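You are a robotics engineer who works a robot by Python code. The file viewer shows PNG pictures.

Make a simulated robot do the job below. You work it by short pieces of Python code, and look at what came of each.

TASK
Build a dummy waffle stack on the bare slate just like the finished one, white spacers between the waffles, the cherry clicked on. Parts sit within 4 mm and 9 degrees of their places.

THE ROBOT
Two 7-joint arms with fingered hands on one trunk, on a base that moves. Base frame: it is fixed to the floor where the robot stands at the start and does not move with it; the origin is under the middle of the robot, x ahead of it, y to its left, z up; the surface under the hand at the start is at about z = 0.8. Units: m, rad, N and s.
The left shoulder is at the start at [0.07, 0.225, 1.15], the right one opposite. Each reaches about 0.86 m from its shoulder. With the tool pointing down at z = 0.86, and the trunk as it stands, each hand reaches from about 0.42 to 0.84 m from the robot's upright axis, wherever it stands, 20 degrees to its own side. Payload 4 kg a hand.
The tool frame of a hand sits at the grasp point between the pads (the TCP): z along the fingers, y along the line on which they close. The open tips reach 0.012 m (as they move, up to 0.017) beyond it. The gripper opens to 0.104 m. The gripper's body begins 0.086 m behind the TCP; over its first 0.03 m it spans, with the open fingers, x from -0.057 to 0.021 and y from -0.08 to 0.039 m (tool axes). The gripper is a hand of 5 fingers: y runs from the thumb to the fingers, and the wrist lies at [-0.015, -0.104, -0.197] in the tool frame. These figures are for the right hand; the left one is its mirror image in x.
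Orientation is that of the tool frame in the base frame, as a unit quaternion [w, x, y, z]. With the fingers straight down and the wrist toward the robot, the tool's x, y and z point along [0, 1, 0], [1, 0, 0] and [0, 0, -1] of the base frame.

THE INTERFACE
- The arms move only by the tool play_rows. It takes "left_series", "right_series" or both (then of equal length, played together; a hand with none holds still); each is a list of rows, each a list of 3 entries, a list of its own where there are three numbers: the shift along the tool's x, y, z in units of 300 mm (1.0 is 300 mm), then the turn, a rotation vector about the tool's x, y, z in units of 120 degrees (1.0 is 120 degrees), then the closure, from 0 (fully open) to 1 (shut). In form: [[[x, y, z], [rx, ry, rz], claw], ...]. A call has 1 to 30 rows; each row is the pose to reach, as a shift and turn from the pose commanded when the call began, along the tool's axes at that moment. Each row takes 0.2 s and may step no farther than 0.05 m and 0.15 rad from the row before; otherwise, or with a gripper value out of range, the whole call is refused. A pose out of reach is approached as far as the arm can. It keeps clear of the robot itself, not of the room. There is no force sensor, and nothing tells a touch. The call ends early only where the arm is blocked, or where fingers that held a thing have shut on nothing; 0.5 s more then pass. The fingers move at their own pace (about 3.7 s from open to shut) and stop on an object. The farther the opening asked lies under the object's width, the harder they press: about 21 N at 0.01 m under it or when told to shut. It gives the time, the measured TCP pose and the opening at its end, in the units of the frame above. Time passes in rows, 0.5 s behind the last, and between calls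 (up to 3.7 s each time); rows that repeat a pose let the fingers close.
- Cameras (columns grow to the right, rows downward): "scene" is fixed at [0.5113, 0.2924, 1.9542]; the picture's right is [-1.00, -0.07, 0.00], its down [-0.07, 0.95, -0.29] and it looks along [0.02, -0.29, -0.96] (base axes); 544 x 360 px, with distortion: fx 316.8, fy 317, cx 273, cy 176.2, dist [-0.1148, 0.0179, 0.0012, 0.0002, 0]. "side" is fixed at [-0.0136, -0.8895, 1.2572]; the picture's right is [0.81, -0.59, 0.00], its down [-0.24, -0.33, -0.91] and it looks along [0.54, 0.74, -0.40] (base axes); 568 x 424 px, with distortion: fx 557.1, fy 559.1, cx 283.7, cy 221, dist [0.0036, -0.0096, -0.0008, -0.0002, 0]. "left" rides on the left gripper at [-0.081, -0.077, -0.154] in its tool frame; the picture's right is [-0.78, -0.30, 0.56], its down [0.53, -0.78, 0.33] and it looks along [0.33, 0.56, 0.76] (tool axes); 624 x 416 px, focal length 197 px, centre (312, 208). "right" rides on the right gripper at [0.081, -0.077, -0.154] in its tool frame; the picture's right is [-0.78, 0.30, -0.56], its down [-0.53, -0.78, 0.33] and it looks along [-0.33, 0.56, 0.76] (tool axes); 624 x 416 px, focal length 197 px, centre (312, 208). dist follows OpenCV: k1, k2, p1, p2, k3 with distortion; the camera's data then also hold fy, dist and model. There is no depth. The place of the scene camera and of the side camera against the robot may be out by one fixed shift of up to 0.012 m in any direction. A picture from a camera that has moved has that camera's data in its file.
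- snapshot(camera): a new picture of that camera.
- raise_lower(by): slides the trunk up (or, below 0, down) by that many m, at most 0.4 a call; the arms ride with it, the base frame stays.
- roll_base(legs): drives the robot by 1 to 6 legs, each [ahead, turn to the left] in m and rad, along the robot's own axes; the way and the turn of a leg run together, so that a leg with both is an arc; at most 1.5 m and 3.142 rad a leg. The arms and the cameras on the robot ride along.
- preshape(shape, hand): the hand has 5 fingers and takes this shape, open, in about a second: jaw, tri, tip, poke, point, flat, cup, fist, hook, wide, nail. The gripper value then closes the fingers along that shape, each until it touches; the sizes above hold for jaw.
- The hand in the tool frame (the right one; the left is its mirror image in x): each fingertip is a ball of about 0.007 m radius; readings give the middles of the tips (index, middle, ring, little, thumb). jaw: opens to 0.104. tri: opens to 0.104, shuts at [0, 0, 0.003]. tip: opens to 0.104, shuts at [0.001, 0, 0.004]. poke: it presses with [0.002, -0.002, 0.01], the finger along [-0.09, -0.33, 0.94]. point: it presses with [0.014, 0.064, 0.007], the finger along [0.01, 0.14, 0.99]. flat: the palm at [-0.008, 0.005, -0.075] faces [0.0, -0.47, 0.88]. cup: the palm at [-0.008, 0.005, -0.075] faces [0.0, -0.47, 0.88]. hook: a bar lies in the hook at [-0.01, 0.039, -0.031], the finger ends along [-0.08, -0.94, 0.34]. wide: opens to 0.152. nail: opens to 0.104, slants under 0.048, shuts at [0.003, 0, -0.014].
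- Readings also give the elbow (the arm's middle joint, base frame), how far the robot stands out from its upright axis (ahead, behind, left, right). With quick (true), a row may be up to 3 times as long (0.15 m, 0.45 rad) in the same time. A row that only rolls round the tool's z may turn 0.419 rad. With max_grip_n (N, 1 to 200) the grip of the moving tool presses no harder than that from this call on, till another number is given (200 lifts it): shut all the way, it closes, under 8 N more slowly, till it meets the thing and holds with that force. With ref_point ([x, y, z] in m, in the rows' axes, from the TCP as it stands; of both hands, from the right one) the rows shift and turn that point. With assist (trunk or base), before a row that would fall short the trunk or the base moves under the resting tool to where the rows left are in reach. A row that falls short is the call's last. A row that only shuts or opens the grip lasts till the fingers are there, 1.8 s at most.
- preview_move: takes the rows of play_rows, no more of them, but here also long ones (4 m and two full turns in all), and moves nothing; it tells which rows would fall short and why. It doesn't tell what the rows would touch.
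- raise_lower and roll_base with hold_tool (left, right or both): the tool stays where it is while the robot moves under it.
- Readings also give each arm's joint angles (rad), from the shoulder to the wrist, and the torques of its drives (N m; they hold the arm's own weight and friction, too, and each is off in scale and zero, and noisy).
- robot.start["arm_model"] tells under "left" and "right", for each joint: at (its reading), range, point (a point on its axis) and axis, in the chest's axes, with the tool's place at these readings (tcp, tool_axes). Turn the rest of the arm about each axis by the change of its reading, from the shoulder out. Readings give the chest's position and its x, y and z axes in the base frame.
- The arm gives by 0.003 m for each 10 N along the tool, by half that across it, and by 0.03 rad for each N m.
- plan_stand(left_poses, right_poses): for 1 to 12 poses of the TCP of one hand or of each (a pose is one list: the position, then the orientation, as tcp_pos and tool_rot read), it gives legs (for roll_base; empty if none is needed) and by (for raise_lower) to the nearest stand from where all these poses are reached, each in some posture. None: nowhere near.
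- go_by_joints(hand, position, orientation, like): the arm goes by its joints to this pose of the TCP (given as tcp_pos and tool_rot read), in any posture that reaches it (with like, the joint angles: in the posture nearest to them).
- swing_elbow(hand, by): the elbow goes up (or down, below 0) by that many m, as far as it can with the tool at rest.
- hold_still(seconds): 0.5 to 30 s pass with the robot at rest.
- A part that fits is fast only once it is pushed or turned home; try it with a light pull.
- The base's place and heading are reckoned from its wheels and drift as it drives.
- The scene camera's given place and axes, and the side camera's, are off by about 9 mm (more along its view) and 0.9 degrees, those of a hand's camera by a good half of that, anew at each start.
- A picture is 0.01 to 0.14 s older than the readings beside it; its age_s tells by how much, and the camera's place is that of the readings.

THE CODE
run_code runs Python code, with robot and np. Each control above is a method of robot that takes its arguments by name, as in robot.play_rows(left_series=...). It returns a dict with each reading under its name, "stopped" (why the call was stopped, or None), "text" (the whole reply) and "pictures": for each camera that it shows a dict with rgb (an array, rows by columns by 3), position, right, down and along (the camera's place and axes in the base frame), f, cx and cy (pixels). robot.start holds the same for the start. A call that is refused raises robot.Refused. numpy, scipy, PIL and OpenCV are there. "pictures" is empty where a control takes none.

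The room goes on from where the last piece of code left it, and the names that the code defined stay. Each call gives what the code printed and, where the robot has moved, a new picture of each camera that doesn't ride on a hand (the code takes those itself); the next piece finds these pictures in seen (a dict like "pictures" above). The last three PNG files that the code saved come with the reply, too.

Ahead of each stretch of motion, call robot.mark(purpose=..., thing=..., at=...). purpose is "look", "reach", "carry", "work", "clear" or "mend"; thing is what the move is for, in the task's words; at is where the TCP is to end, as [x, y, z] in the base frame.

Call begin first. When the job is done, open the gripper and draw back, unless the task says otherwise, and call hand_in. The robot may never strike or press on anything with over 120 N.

Request:
begin()

```text
The code runs in /workdir/runs/start0.
time_s: 0.0
left_tcp_pos: [0.4922, 0.1068, 1.0275]
left_tool_rot: [0.0, 0.707, 0.707, 0.0]
left_opening: 0.1037
left_shape: jaw
left_fingertips: [[-0.005, 0.0577, 0.0032], [0.0107, 0.0595, 0.0046], [0.0279, 0.0602, 0.0004], [0.0428, 0.0574, -0.0188], [0.0004, -0.059, 0.0023]]
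left_joint angles: [1.162, 0.504, -0.841, 2.142, 0.798, -2.011, 1.108]
left_joint torques: [17.48, 0.9, 6.18, 1.15, -0.76, 0.31, 0.01]
left_elbow: [0.3488, 0.3724, 1.0433]
right_tcp_pos: [0.453, -0.3481, 1.1324]
right_tool_rot: [-0.001, 0.708, 0.707, 0.0]
right_opening: 0.1037
right_shape: jaw
right_fingertips: [[0.0061, 0.058, 0.0031], [-0.0108, 0.0587, 0.0046], [-0.0283, 0.0597, 0.0], [-0.0435, 0.0575, -0.0189], [0.0003, -0.0591, 0.0022]]
right_joint angles: [0.033, 2.011, 0.321, 2.08, 1.74, -1.112, 0.674]
right_joint torques: [7.03, 9.0, 5.37, -3.24, -0.24, 0.64, 0.06]
right_elbow: [0.0821, -0.5188, 1.2951]
trunk travel left (down, up): [-0.645, 0.295]
robot x, y, heading: [0.001, -0.0027, -0.001]
stands out: [0.568, 0.27, 0.448, 0.601]
chest position: [0.0002, 0.0003, 1.1507]
chest axes: [[1.0, 0.0, -0.0002], [0.0, 1.0, 0.0001], [0.0002, -0.0001, 1.0]]
at 0 s; pictures: scene, side
```

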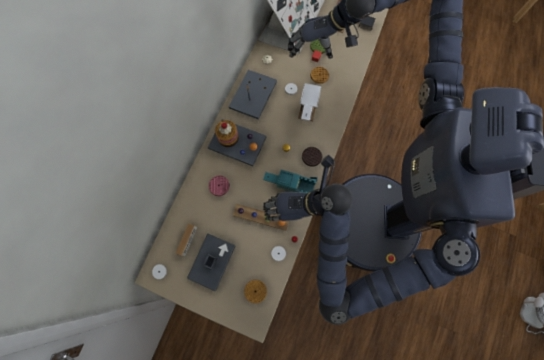

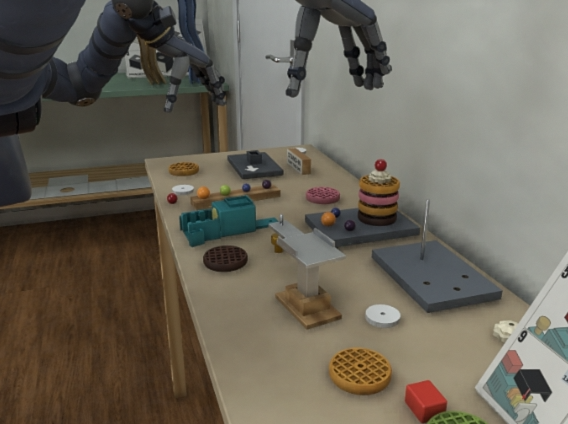

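```python
from PIL import Image
import cv2, json
print(robot.start.keys())
P={}
for c in ['scene','side','left','right']:
    r=robot.snapshot(camera=c)
    P[c]=r['pictures'][c]
    print(c,{k:(v if k!='rgb' else v.shape) for k,v in P[c].items()})
def save(im,name,box=None,s=3):
    if box is not None:
        im=im[box[1]:box[3],box[0]:box[2]]
    im=cv2.resize(np.ascontiguousarray(im),None,fx=s,fy=s,interpolation=cv2.INTER_CUBIC)
    Image.fromarray(im).save(name)
save(P['scene']['rgb'],'scene.png',(120,0,400,360),4)
save(P['side']['rgb'],'side.png',(130,120,568,424),3.5)
print(robot.start['arm_model'])
```

```text
dict_keys(['stopped', 'text', 'time_s', 'left_tcp_pos', 'left_tool_rot', 'left_opening', 'left_shape', 'left_fingertips', 'left_joint angles', 'left_joint torques', 'left_elbow', 'right_tcp_pos', 'right_tool_rot', 'right_opening', 'right_shape', 'right_fingertips', 'right_joint angles', 'right_joint torques', 'right_elbow', 'trunk travel left (down, up)', 'robot x, y, heading', 'stands out', 'chest position', 'chest axes', 'pictures', 'arm_model'])
scene {'position': array([0.5113, 0.2924, 1.9542]), 'right': array([-0.9973, -0.0739,  0.    ]), 'down': array([-0.0707,  0.9543, -0.2904]), 'along': array([ 0.0214, -0.2896, -0.9569]), 'f': 316.8, 'cx': 273.0, 'cy': 176.2, 'fy': 317.0, 'dist': array([-0.1148,  0.0179,  0.0012,  0.0002,  0.    ]), 'model': 'radial', 'age_s': 0.087, 'rgb': (360, 544, 3)}
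side {'position': array([-0.0136, -0.8895,  1.2572]), 'right': array([ 0.8079, -0.5894,  0.    ]), 'down': array([-0.2384, -0.3268, -0.9146]), 'along': array([ 0.539 ,  0.7388, -0.4045]), 'f': 557.1, 'cx': 283.7, 'cy': 221.0, 'fy': 559.1, 'dist': array([ 0.0036, -0.0096, -0.0008, -0.0002,  0.    ]), 'model': 'radial', 'age_s': 0.104, 'rgb': (424, 568, 3)}
left {'position': array([0.4138, 0.0259, 1.1811]), 'right': array([-0.2948, -0.7776, -0.5553]), 'down': array([-0.7781,  0.5328, -0.3328]), 'along': array([ 0.5547,  0.3339, -0.7621]), 'f': 196.8, 'cx': 312.0, 'cy': 208.0, 'age_s': 0.075, 'rgb': (416, 624, 3)}
right {'position': array([ 0.3779, -0.2655,  1.2848]), 'right': array([ 0.2942, -0.7766,  0.5571]), 'down': array([-0.778 , -0.5331, -0.3323]), 'along': array([ 0.5551, -0.3357, -0.7611]), 'f': 196.8, 'cx': 312.0, 'cy': 208.0, 'age_s': 0.091, 'rgb': (416, 624, 3)}
{'left': {'at': [1.16204, 0.5044, -0.8409, 2.14187, 0.79831, -2.0101, 1.10863], 'range': [[-1.15192, 2.96706], [-0.40143, 2.56563], [-2.56563, 2.56563], [0.03491, 2.51327], [-2.86234, 2.86234], [-2.00713, 2.00713], [-3.00197, 3.00197]], 'point': [[0.0698, 0.1551, 0.0001], [0.0698, 0.2251, 0.0001], [0.1494, 0.273, -0.0344], [0.3468, 0.3716, -0.1053], [0.3734, 0.2923, -0.0483], [0.3875, 0.1215, 0.0744], [0.4206, 0.1215, 0.0305]], 'axis': [[0.0, -1.0, 0.0001], [0.3973, 0.0001, 0.9177], [-0.8034, -0.4833, 0.3478], [-0.0003, -0.5838, -0.8119], [-0.0666, 0.8101, -0.5825], [-0.7148, -0.4461, -0.5386], [-0.6018, -0.0002, 0.7987]], 'slides': [False, False, False, False, False, False, False], 'tcp': [0.4919, 0.1065, -0.1228], 'tool_axes': [[-0.0003, 1.0, 0.0], [1.0, 0.0003, -0.0001], [-0.0001, 0.0, -1.0]]}, 'right': {'at': [0.03316, 2.01097, 0.32132, 2.08008, 1.74062, -1.11247, 0.67335], 'range': [[-1.15192, 2.96706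], [-0.40143, 2.56563], [-2.56563, 2.56563], [0.03491, 2.51327], [-2.86234, 2.86234], [-2.00713, 2.00713], [-3.00197, 3.00197]], 'point': [[0.0698, -0.1549, 0.0001], [0.0698, -0.2249, 0.0001], [0.0684, -0.3145, 0.0423], [0.0839, -0.5207, 0.147], [0.1748, -0.4798, 0.1644], [0.349, -0.362, 0.179], [0.3822, -0.3621, 0.1351]], 'axis': [[0.0, -1.0, 0.0001], [-0.9994, 0.0, -0.0333], [-0.0142, -0.9047, 0.4259], [-0.3443, 0.4043, 0.8473], [0.8265, 0.5586, 0.0693], [0.4971, -0.7821, 0.3757], [0.6025, -0.0004, -0.7981]], 'slides': [False, False, False, False, False, False, False], 'tcp': [0.4537, -0.3471, -0.0181], 'tool_axes': [[0.0007, 1.0, 0.0], [1.0, -0.0007, 0.0009], [0.0009, 0.0, -1.0]]}}
at 0 s; pictures: scene.png, side.png
```

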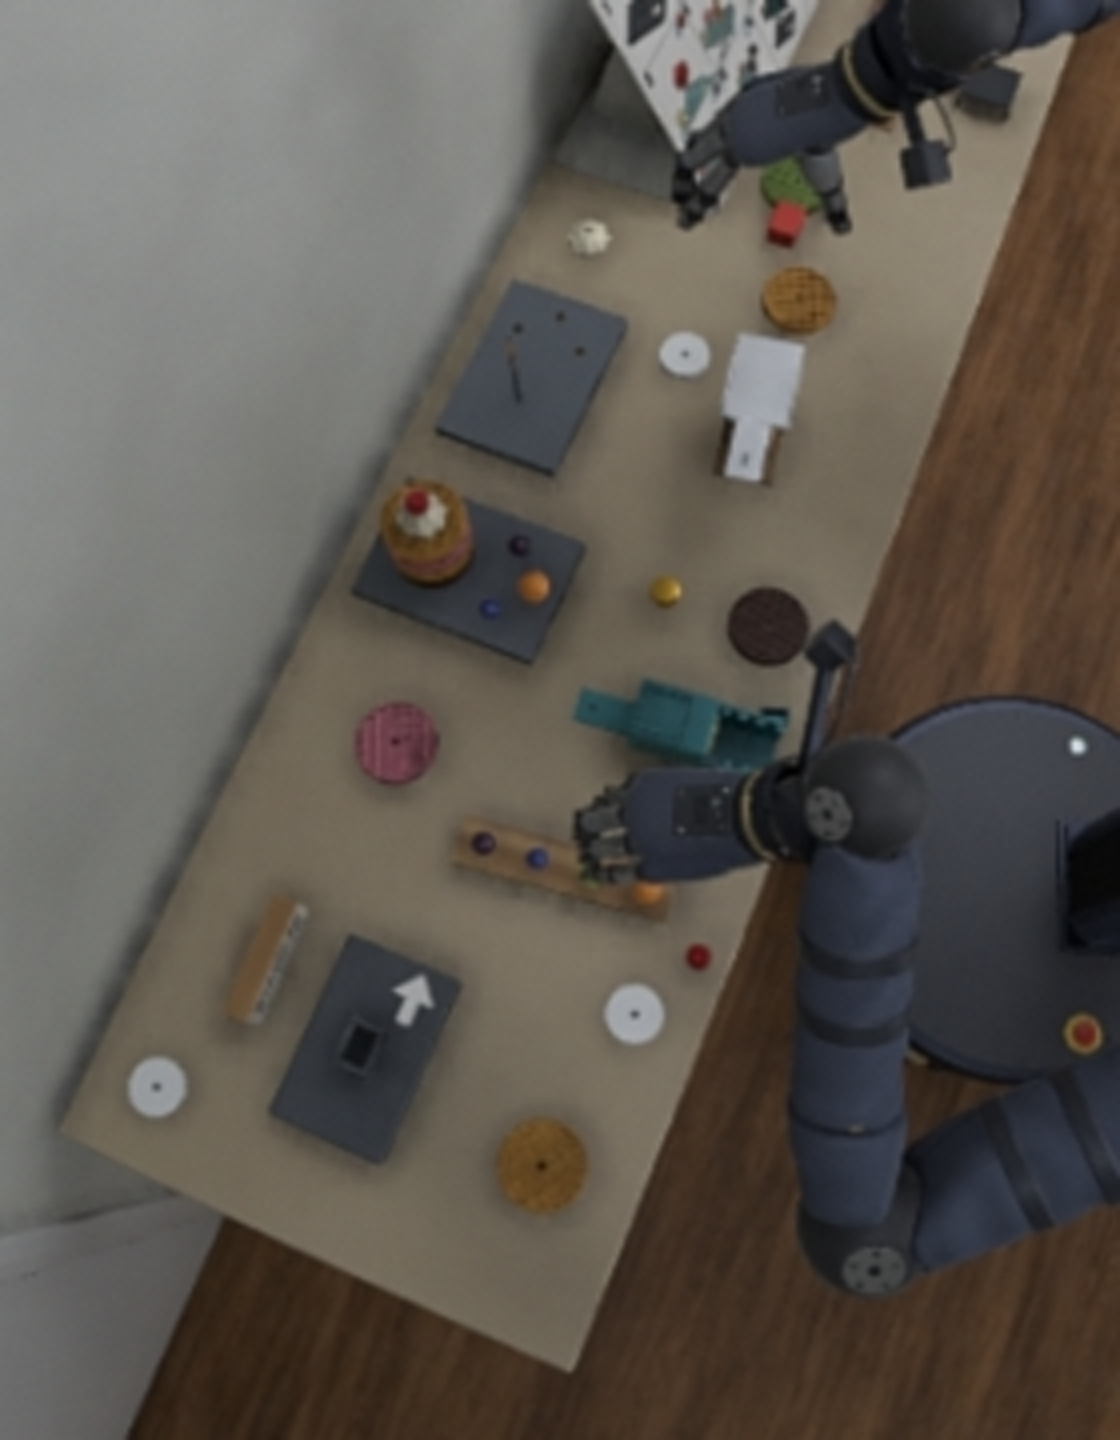

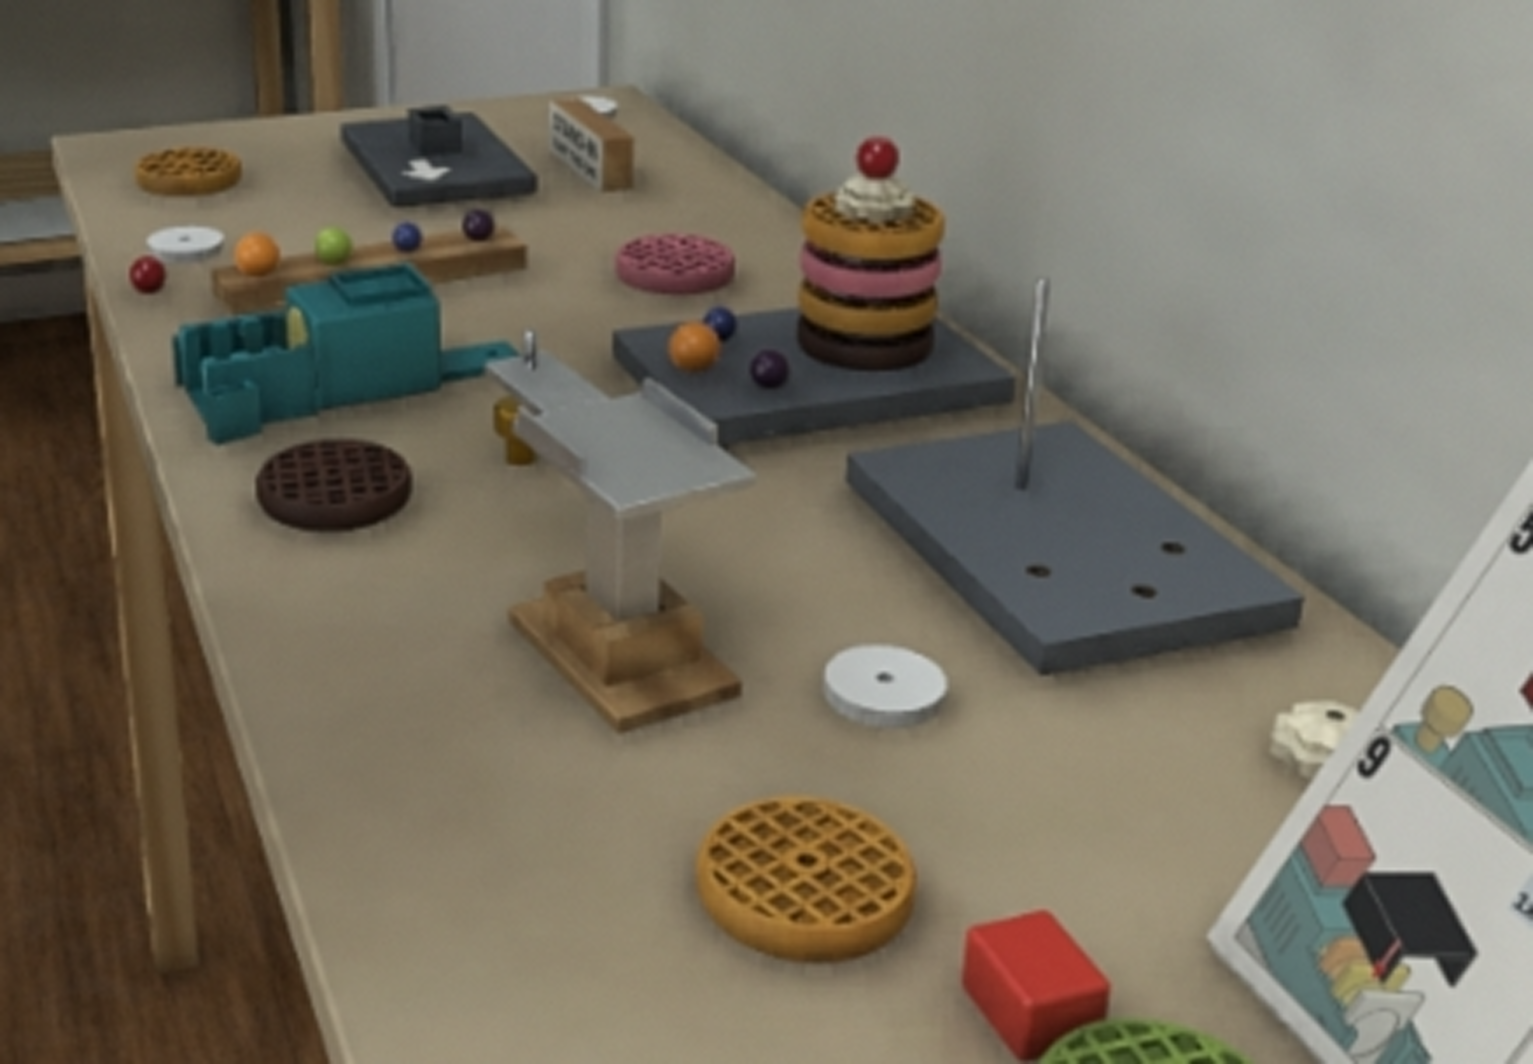

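```python
save(P['left']['rgb'],'left.png',None,2.4)
save(P['right']['rgb'],'right.png',None,2.4)
save(P['side']['rgb'],'side.png',(295,150,445,260),9)
```

```text
at 0 s; pictures: left.png, right.png, side.png
```

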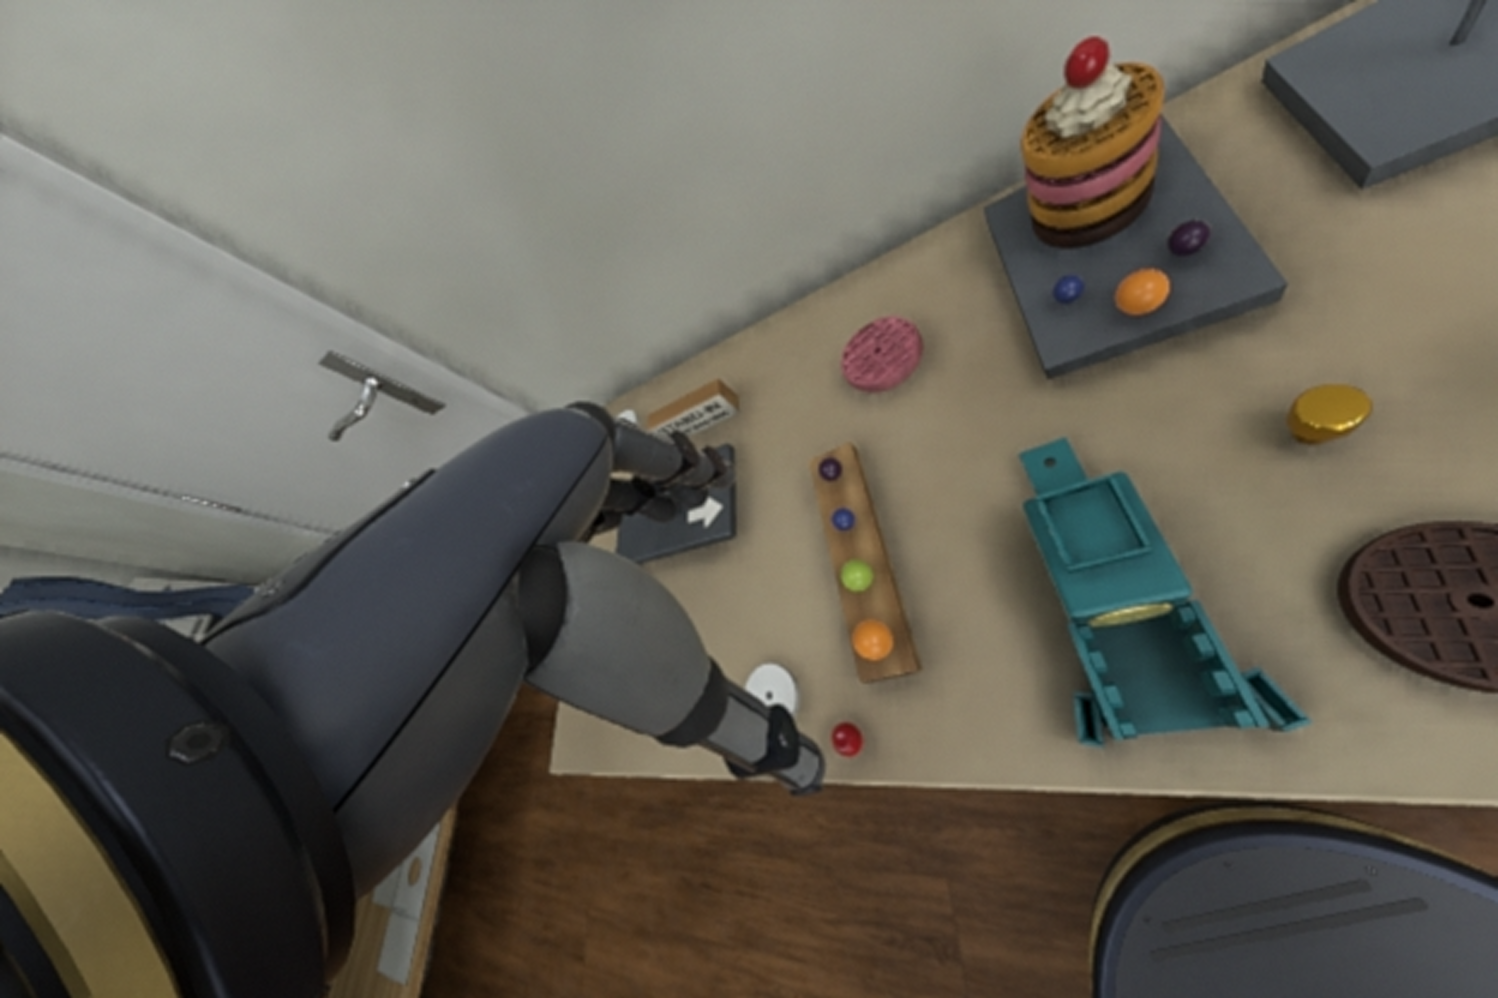

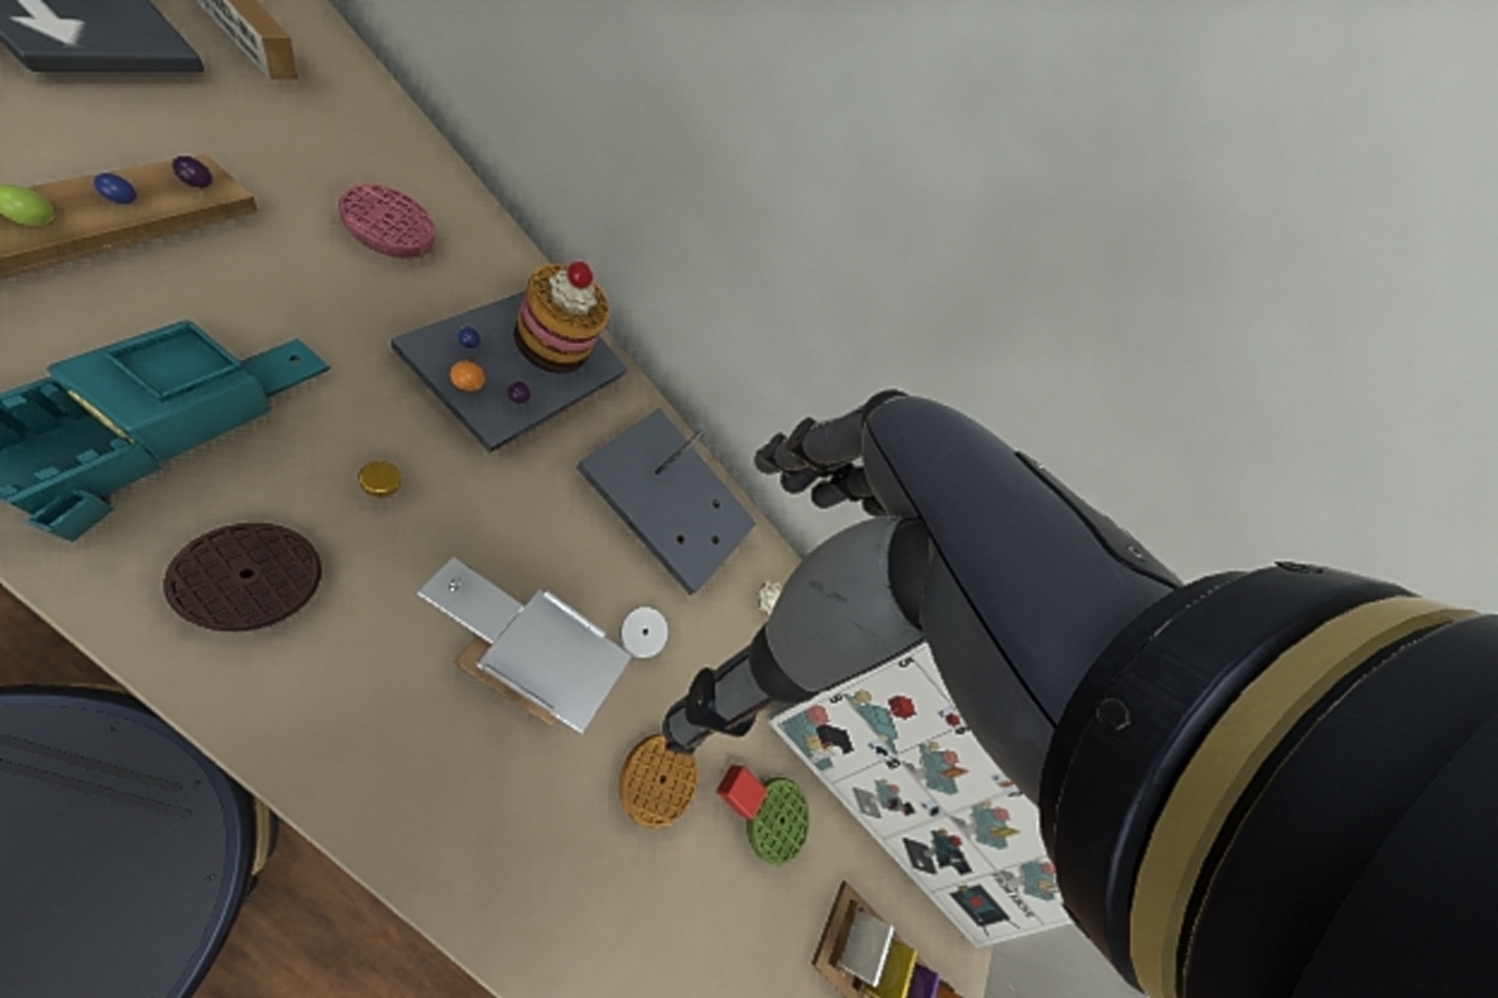

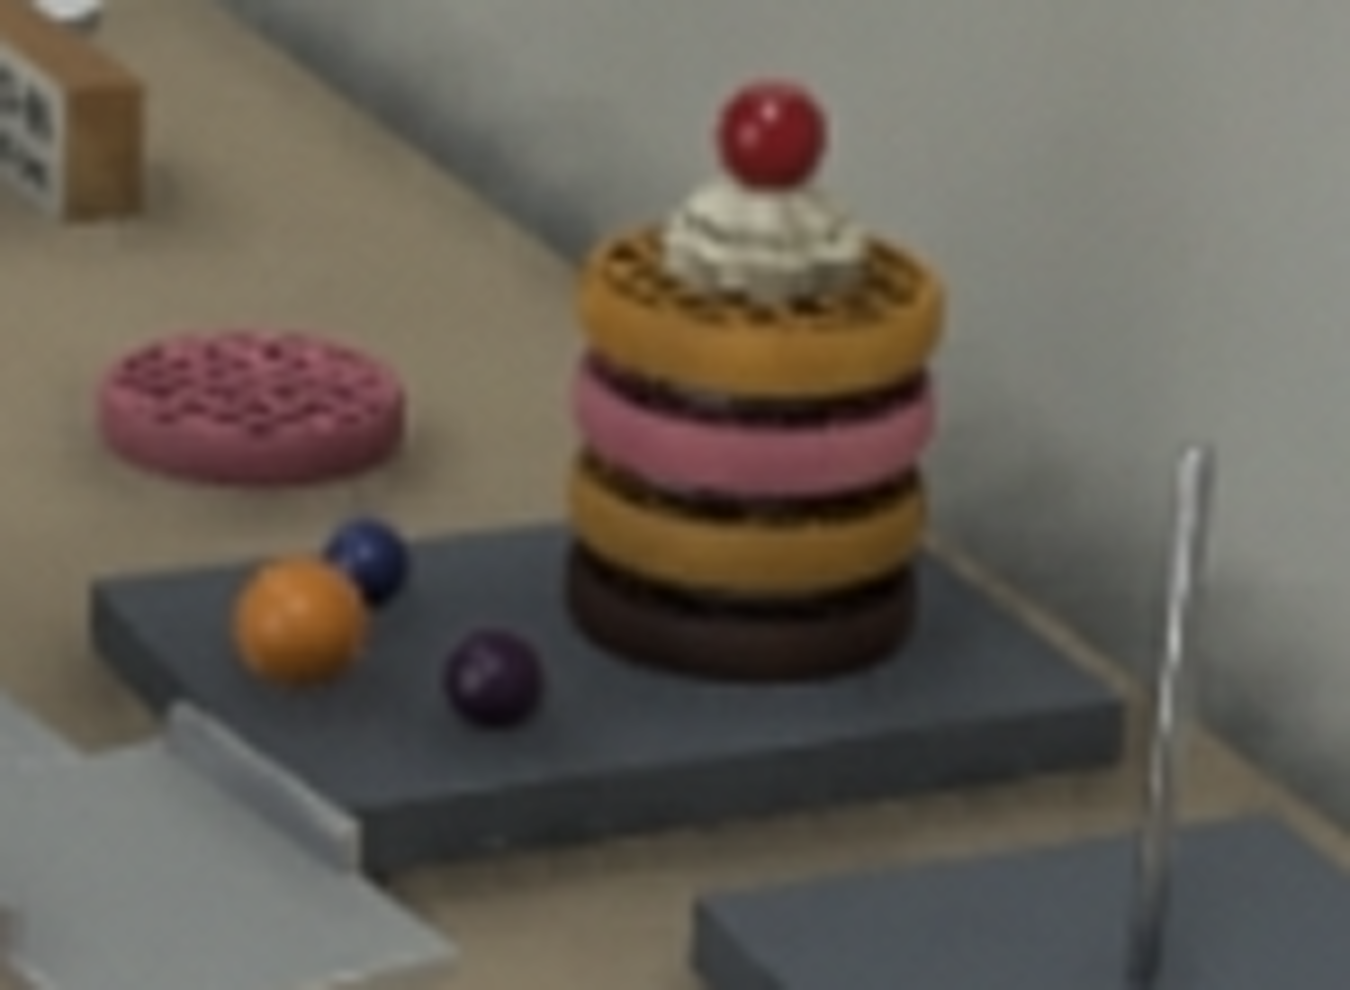

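```python
from scipy.spatial.transform import Rotation as Rot
from scipy.optimize import least_squares
np.set_printoptions(precision=4,suppress=True,linewidth=160)
def camR(c):
    R=np.stack([c['right'],c['down'],c['along']],1)
    u,s,vt=np.linalg.svd(R); return u@vt
def proj(c,X):
    X=np.atleast_2d(X); q=(X-c['position'])@camR(c)
    x=q[:,0]/q[:,2]; y=q[:,1]/q[:,2]
    if 'dist' in c:
        k1,k2,p1,p2,k3=c['dist']; r2=x*x+y*y; d=1+k1*r2+k2*r2**2+k3*r2**3
        x,y=x*d+2*p1*x*y+p2*(r2+2*x*x), y*d+p1*(r2+2*y*y)+2*p2*x*y
    return np.stack([c['f']*x+c['cx'],c.get('fy',c['f'])*y+c['cy']],1)
def ray(c,uv):
    uv=np.atleast_2d(np.array(uv,float))
    x=(uv[:,0]-c['cx'])/c['f']; y=(uv[:,1]-c['cy'])/c.get('fy',c['f'])
    if 'dist' in c:
        k1,k2,p1,p2,k3=c['dist']; x0,y0=x.copy(),y.copy()
        for i in range(20):
            r2=x*x+y*y; d=1+k1*r2+k2*r2**2+k3*r2**3
            x,y=(x0-(2*p1*x*y+p2*(r2+2*x*x)))/d,(y0-(p1*(r2+2*y*y)+2*p2*x*y))/d
    d=np.stack([x,y,np.ones_like(x)],1)@camR(c).T
    return d/np.linalg.norm(d,axis=1,keepdims=True)
def bp(c,uv,z):
    d=ray(c,uv); t=(z-c['position'][2])/d[:,2]
    r=c['position']+d*t[:,None]
    return r[0] if len(r)==1 else r
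def tri(obs):
    A=np.zeros((3,3));b=np.zeros(3)
    for c,uv in obs:
        d=ray(c,uv)[0];M=np.eye(3)-np.outer(d,d);A+=M;b+=M@c['position']
    X=np.linalg.solve(A,b)
    return X,[np.round(proj(c,X)[0]-uv,1) for c,uv in obs]
sc=lambda x,y:np.array([(x+.5)/4+120-.5,(y+.5)/4-.5])
sd=lambda x,y:np.array([(x+.5)/3.5+130-.5,(y+.5)/3.5+120-.5])
hd=lambda x,y:np.array([(x+.5)/2.4-.5,(y+.5)/2.4-.5])
F0={
'brown':dict(scene=sc(768,625),side=sd(334,473),left=hd(1480,600),right=hd(246,573)),
'goldR':dict(scene=sc(799,298),side=sd(807,859),right=hd(662,779)),
'goldL':dict(scene=sc(541,1165),side=sd(188,162)),
'pink':dict(scene=sc(396,741),side=sd(675,254),left=hd(878,350),right=hd(388,214)),
'spR':dict(scene=sc(684,353),side=sd(884,677),right=hd(645,631)),
'spM':dict(scene=sc(634,1014),side=sd(185,238),left=hd(769,695)),
'spF':dict(scene=sc(156,1086),side=sd(590,103)),
'cherry':dict(scene=sc(698,957),side=sd(147,274),left=hd(847,739)),
'cherry0':dict(scene=sc(416,501),side=sd(877,158),left=hd(1087,62),right=hd(580,274)),
'rodbase':dict(scene=sc(519,400),side=sd(1021,487),left=hd(1458,42),right=hd(657,472)),
'rodtop':dict(scene=sc(510,342),side=sd(1042,279),right=hd(703,430)),
'h1':dict(scene=sc(580,351),side=sd(1038,571),right=hd(680,539)),
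'h2':dict(scene=sc(560,316),side=sd(1144,591),right=hd(715,540)),
'h3':dict(scene=sc(518,328),side=sd(1172,548),right=hd(716,504)),
'or0':dict(scene=sc(534,586),side=sd(694,346),left=hd(1142,291),right=hd(467,376)),
'bl0':dict(scene=sc(490,608),side=sd(719,323),left=hd(1068,289),right=hd(469,337)),
'pu0':dict(scene=sc(519,545),side=sd(769,368),left=hd(1189,237),right=hd(519,392)),
'or':dict(scene=sc(649,893),side=sd(256,254),left=hd(872,639)),
'gr':dict(side=sd(333,245),left=hd(856,576),right=hd(22,205)),
'bl':dict(scene=sc(538,858),side=sd(406,236),left=hd(843,519),right=hd(115,187)),
'pu':dict(scene=sc(483,843),side=sd(478,224),left=hd(829,468),right=hd(191,171)),
'cream':dict(scene=sc(588,231),side=sd(1335,715)),
's1':dict(scene=sc(553,470),side=sd(848,457),left=hd(1368,168),right=hd(578,466)),
's2':dict(scene=sc(627,318),side=sd(1043,645),right=hd(696,591)),
's3':dict(scene=sc(514,281),side=sd(1302,597),right=hd(756,523)),
's4':dict(scene=sc(438,430),side=sd(1073,423),left=hd(1267,62),right=hd(660,409)),
'm1':dict(scene=sc(531,659),side=sd(613,331),left=hd(1047,369),right=hd(391,341)),
'm2':dict(scene=sc(586,544),side=sd(722,421),left=hd(1286,284),right=hd(491,443)),
'm3':dict(side=sd(1014,376),right=hd(625,368)),
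'm4':dict(scene=sc(354,590),left=hd(985,208)),
't1':dict(scene=sc(574,1371),side=sd(52,137),left=hd(551,772)),
't2':dict(scene=sc(60,1130),side=sd(636,87)),
}
X0={}
for k,v in F0.items():
    X,e=tri([(P[c],uv) for c,uv in v.items()]);X0[k]=X
    print(k,X,dict(zip(v.keys(),e)))
```

```text
brown [ 0.4051 -0.1373  0.8214] {'scene': array([-2.6,  1. ]), 'side': array([-2.5, -2.9]), 'left': array([-2.8, -5.5]), 'right': array([-2.2,  8.6])}
goldR [ 0.386  -0.4978  0.8249] {'scene': array([-2.6,  2.4]), 'side': array([-1.2, -2.5]), 'right': array([3. , 6.7])}
goldL [0.574  0.3598 0.81  ] {'scene': array([-1.4, -0.9]), 'side': array([-2.3,  0.2])}
pink [0.7417 0.0013 0.8189] {'scene': array([-1.5,  0.9]), 'side': array([-0.6, -2.9]), 'left': array([ 0.6, -2.2]), 'right': array([-1. ,  5.1])}
spR [ 0.4996 -0.4249  0.8199] {'scene': array([-1.9,  2.3]), 'side': array([-0.1, -3.9]), 'right': array([2.3, 5.4])}
spM [0.5033 0.2291 0.8094] {'scene': array([-1.6,  0.2]), 'side': array([-3.5, -1.1]), 'left': array([ 2.7, -1.6])}
spF [0.9202 0.3247 0.8019] {'scene': array([-0.6, -0.5]), 'side': array([-0.9,  0.3])}
cherry [0.4501 0.1755 0.813 ] {'scene': array([-1.6,  0.3]), 'side': array([-3.9, -1. ]), 'left': array([ 2.8, -2. ])}
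cherry0 [ 0.7256 -0.1857  0.9351] {'scene': array([-0.8,  1.9]), 'side': array([ 0.4, -3.3]), 'left': array([ 1.5, -3.3]), 'right': array([0.3, 4.5])}
rodbase [ 0.6602 -0.3551  0.8267] {'scene': array([-1.3,  2. ]), 'side': array([-0.6, -2.8]), 'left': array([ 0.8, -4. ]), 'right': array([0.8, 4.4])}
rodtop [ 0.6607 -0.3546  0.9356] {'scene': array([-1.3,  1.7]), 'side': array([ 0.2, -4.4]), 'right': array([1. , 4.6])}
h1 [ 0.6042 -0.4144  0.8293] {'scene': array([-1.5,  2.1]), 'side': array([-0.1, -3.9]), 'right': array([2. , 4.3])}
h2 [ 0.6275 -0.4537  0.8296] {'scene': array([-1.3,  2.3]), 'side': array([ 0.2, -3.8]), 'right': array([2.2, 3.9])}
h3 [ 0.6691 -0.4367  0.8298] {'scene': array([-1.2,  2.2]), 'side': array([ 0.3, -4.1]), 'right': array([1.8, 3.8])}
or0 [ 0.6258 -0.1529  0.8381] {'scene': array([-1.6,  1.3]), 'side': array([-0.9, -2.7]), 'left': array([ 1.1, -3. ]), 'right': array([-0.1,  4.9])}
bl0 [ 0.6652 -0.1292  0.8339] {'scene': array([-1.4,  1.4]), 'side': array([-0.5, -2.7]), 'left': array([ 1., -3.]), 'right': array([-0.5,  4.8])}
pu0 [ 0.6434 -0.1948  0.8356] {'scene': array([-1.3,  1.4]), 'side': array([-0.5, -2.8]), 'left': array([ 0.5, -3. ]), 'right': array([0.1, 4.8])}
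or [0.4997 0.1226 0.8303] {'scene': array([-2.1, -0.2]), 'side': array([-3.7, -0.5]), 'left': array([ 2.4, -0.5])}
gr [0.561  0.1202 0.8231] {'side': array([-0.3, -0.4]), 'left': array([-2.5, -3.7]), 'right': array([-2.8,  4.5])}
bl [0.6015 0.1014 0.8311] {'scene': array([-2.3,  0.5]), 'side': array([-1.2, -2.6]), 'left': array([ 1. , -2.7]), 'right': array([-3.8,  6. ])}
pu [0.6509 0.0919 0.8314] {'scene': array([-2. ,  0.6]), 'side': array([-1. , -2.6]), 'left': array([ 1.1, -2.1]), 'right': array([-2.3,  5.3])}
cream [ 0.5999 -0.5672  0.8346] {'scene': array([0.5, 0.7]), 'side': array([ 2.7, -1. ])}
s1 [ 0.6189 -0.2802  0.8239] {'scene': array([-1.3,  2.1]), 'side': array([-0.7, -2.4]), 'left': array([ 3., -3.]), 'right': array([1.3, 3.5])}
s2 [ 0.5599 -0.4561  0.8291] {'scene': array([-1.7,  2.4]), 'side': array([ 0.4, -4.1]), 'right': array([2.2, 4.9])}
s3 [ 0.6798 -0.4957  0.8282] {'scene': array([-1.3,  2.1]), 'side': array([ 0.1, -3.7]), 'right': array([1.7, 3.5])}
s4 [ 0.7394 -0.3202  0.8237] {'scene': array([-1.4,  1.3]), 'side': array([-0.9, -2.3]), 'left': array([ 1.1, -3.5]), 'right': array([-0. ,  3.7])}
m1 [ 0.6229 -0.0852  0.8236] {'scene': array([-1.5,  1.2]), 'side': array([-1. , -2.3]), 'left': array([ 1.1, -3.1]), 'right': array([-0.6,  4.6])}
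m2 [ 0.5863 -0.2075  0.8238] {'scene': array([-2.9,  0.9]), 'side': array([-6.3, -2. ]), 'left': array([-0.3, -4.8]), 'right': array([1.8, 6.2])}
m3 [ 0.7771 -0.254   0.8128] {'side': array([ 1.2, -0.8]), 'right': array([-0.8,  0.4])}
m4 [ 0.7947 -0.1427  0.8251] {'scene': array([-0.2,  1.2]), 'left': array([ 1.8, -2. ])}
t1 [0.5351 0.5285 0.7986] {'scene': array([-2.3, -0.5]), 'side': array([-3.9, -1.8]), 'left': array([ 2.7, -1. ])}
t2 [1.0072 0.3725 0.7895] {'scene': array([-0.5, -0.4]), 'side': array([-0.7,  0.2])}
at 0 s; pictures: none, as the robot has not moved
```

```python
r2=robot.snapshot(camera='right')
print(np.abs(r2['pictures']['right']['rgb'].astype(int)-P['right']['rgb']).mean(), r2.keys())
def corr(c,p):
    c=dict(c); R=camR(c); c['position']=c['position']+R@p[:3]
    R=R@Rot.from_rotvec(p[3:]).as_matrix(); c['right'],c['down'],c['along']=R.T
    return c
F0['m2'].pop('side',None)
cams=['scene','side','left','right']; keys=list(F0)
def res(p):
    C={c:corr(P[c],p[6*i:6*i+6]) for i,c in enumerate(cams)}
    X=dict(zip(keys,p[24:].reshape(-1,3))); r=[]
    for k in keys:
        for c,uv in F0[k].items(): r+=list((proj(C[c],X[k])[0]-uv)/0.4)
    for i,c in enumerate(cams):
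        s=1 if i<2 else .55
        r+=list(p[6*i:6*i+3]/(0.006*s))+list(p[6*i+3:6*i+6]/(0.009*s))
    for g in [['rodbase','h1','h2','h3','s1','s2','s3','s4','m1','m2','m3','m4'],['brown','goldR','goldL','pink'],['spR','spM','spF'],['t1','t2']]:
        z=np.array([X[k][2] for k in g]); r+=list((z-z.mean())/0.0005)
    r+=list((X['rodtop']-X['rodbase'])[:2]/0.0005)
    return np.array(r)
s=least_squares(res,np.r_[np.zeros(24),np.concatenate([X0[k] for k in keys])],loss='soft_l1')
print(s.cost,s.x[:24].reshape(4,6))
CP={c:s.x[6*i:6*i+6] for i,c in enumerate(cams)}
C0={c:corr(P[c],CP[c]) for c in cams}
X1=dict(zip(keys,s.x[24:].reshape(-1,3)))
for k in keys: print(k,X1[k],[np.round(proj(C0[c],X1[k])[0]-uv,1) for c,uv in F0[k].items()])
def crop(c,uv,h=20,s=8):
    u,v=int(round(uv[0])),int(round(uv[1]))
    im=cv2.copyMakeBorder(c['rgb'],200,200,200,200,cv2.BORDER_CONSTANT)
    im=im[v-h+200:v+h+200,u-h+200:u+h+200]
    return cv2.resize(im,None,fx=s,fy=s,interpolation=cv2.INTER_CUBIC)
def sheet(ims,name,n=4):
    while len(ims)%n: ims=ims+[np.zeros_like(ims[0])]
    Image.fromarray(np.vstack([np.hstack(ims[i:i+n]) for i in range(0,len(ims),n)])).save(name)
L=[('cherry','side'),('cherry','left'),('cherry','scene'),('cream','side'),('cream','scene'),('cream','right'),('spR','side'),('spR','right'),('rodtop','side'),('or','side'),('bl','side'),('h2','side')]
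sheet([crop(C0[c],proj(C0[c],X1[k])[0],22,8) for k,c in L],'a.png')
save(P['side']['rgb'],'b.png',(0,0,420,220),3.5)
save(P['scene']['rgb'],'c.png',(250,0,544,330),4)
```

```text
9.957623222797501 dict_keys(['stopped', 'text', 'taken', 'pictures'])
47.779443517846 [[-0.0028 -0.0003  0.0178 -0.0093 -0.0084  0.0041]
 [-0.0031  0.0004 -0.0023  0.0088 -0.0009  0.0004]
 [-0.0028 -0.0017  0.0066  0.0073 -0.0045 -0.0028]
 [ 0.0013  0.0039 -0.0059  0.0004 -0.0047 -0.0068]]
brown [ 0.409  -0.1303  0.821 ] [array([ 0.3, -0.6]), array([-0.2, -0.1]), array([-0.1, -0.2]), array([-0. ,  0.1])]
goldR [ 0.3899 -0.4902  0.8211] [array([-0. , -0.3]), array([-0.2,  0.1]), array([ 0.2, -0.2])]
goldL [0.5797 0.3666 0.821 ] [array([0.2, 0.1]), array([ 0.1, -0. ])]
pink [0.7446 0.009  0.8211] [array([0. , 0.2]), array([-0. , -0.2]), array([-0.2,  0.1]), array([0.2, 0.8])]
spR [ 0.5035 -0.4168  0.8154] [array([0.2, 0.3]), array([ 0.1, -0. ]), array([0., 0.])]
spM [0.5104 0.2351 0.8154] [array([ 0.1, -0. ]), array([-0.,  0.]), array([-0.1, -0.1])]
spF [0.9218 0.3305 0.8154] [array([-0.1, -0.1]), array([-0.1,  0.1])]
cherry [0.4577 0.1822 0.8181] [array([ 0.2, -0.1]), array([-0.1,  0.1]), array([-0.1, -0.1])]
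cherry0 [ 0.7292 -0.1773  0.9356] [array([0.2, 0.5]), array([ 0.4, -0.2]), array([ 0., -0.]), array([-0.2,  0.1])]
rodbase [ 0.665  -0.3475  0.8251] [array([ 0. , -0.1]), array([-0.1,  0.2]), array([-0.2, -0. ]), array([-0.1,  0.3])]
rodtop [ 0.665  -0.3472  0.933 ] [array([-0.1, -0.5]), array([ 0.3, -0.1]), array([-0.6,  0.5])]
h1 [ 0.6091 -0.4064  0.8248] [array([-0. ,  0.2]), array([-0. ,  0.2]), array([ 0.1, -0.1])]
h2 [ 0.6325 -0.4457  0.8249] [array([0. , 0.3]), array([-0. ,  0.3]), array([ 0.1, -0.2])]
h3 [ 0.6744 -0.4286  0.8249] [array([-0.1,  0.4]), array([0. , 0.2]), array([-0.,  0.])]
or0 [ 0.63   -0.1447  0.8383] [array([0.1, 0.1]), array([0.1, 0. ]), array([0.1, 0.1]), array([ 0.1, -0.3])]
bl0 [ 0.6692 -0.1209  0.8345] [array([0.1, 0.2]), array([0.2, 0. ]), array([ 0. , -0.1]), array([-0.2,  0. ])]
pu0 [ 0.6474 -0.1868  0.8358] [array([ 0.3, -0.1]), array([ 0.2, -0.1]), array([-0.1,  0. ]), array([-0.,  0.])]
or [0.5072 0.1283 0.8368] [array([-0.6, -1.2]), array([0., 0.]), array([-0.1,  0.3])]
gr [0.5562 0.1184 0.8342] [array([0. , 0.4]), array([ 0.2, -0.3]), array([-0.2, -0.2])]
bl [0.6045 0.1081 0.8339] [array([-0.1, -0. ]), array([ 0.2, -0.1]), array([-0.1, -0. ]), array([-0.2,  0.2])]
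pu [0.6533 0.0988 0.8347] [array([0.1, 0.1]), array([ 0. , -0.1]), array([0.1, 0.4]), array([ 0.2, -0.1])]
cream [ 0.6125 -0.5522  0.8268] [array([-0., -0.]), array([-0.,  0.])]
s1 [ 0.6247 -0.2706  0.8243] [array([-0.1,  0.5]), array([ 0. , -0.8]), array([0.4, 0.3]), array([ 0.6, -2.3])]
s2 [ 0.5641 -0.4482  0.8246] [array([0.1, 0.3]), array([ 0.2, -0.2]), array([-0.1,  0.3])]
s3 [ 0.6848 -0.4886  0.8246] [array([-0.1, -0.4]), array([-0.1, -0. ]), array([0.1, 0. ])]
s4 [ 0.7444 -0.3122  0.824 ] [array([-0.5, -0.6]), array([-0.5, -0.1]), array([ 0.1, -0.7]), array([-0.4, -0.2])]
m1 [ 0.6266 -0.0768  0.8247] [array([0.3, 0.3]), array([-0.1,  0.2]), array([ 0.1, -0.1]), array([ 0.1, -0.8])]
m2 [ 0.5873 -0.1973  0.8249] [array([-0.3, -0.2]), array([-0.1,  0.1]), array([0., 1.])]
m3 [ 0.7651 -0.2548  0.8246] [array([-0.2, -0.1]), array([ 0.5, -0. ])]
m4 [ 0.8029 -0.1348  0.8248] [array([-0.2,  0. ]), array([0.1, 0.1])]
t1 [0.5423 0.5312 0.8054] [array([-0.6, -0.1]), array([-0.1,  0.2]), array([0. , 0.2])]
t2 [1.0068 0.3766 0.8052] [array([-0.1, -0.2]), array([-0.1, -0.2])]
at 0 s; pictures: a.png, b.png, c.png
```

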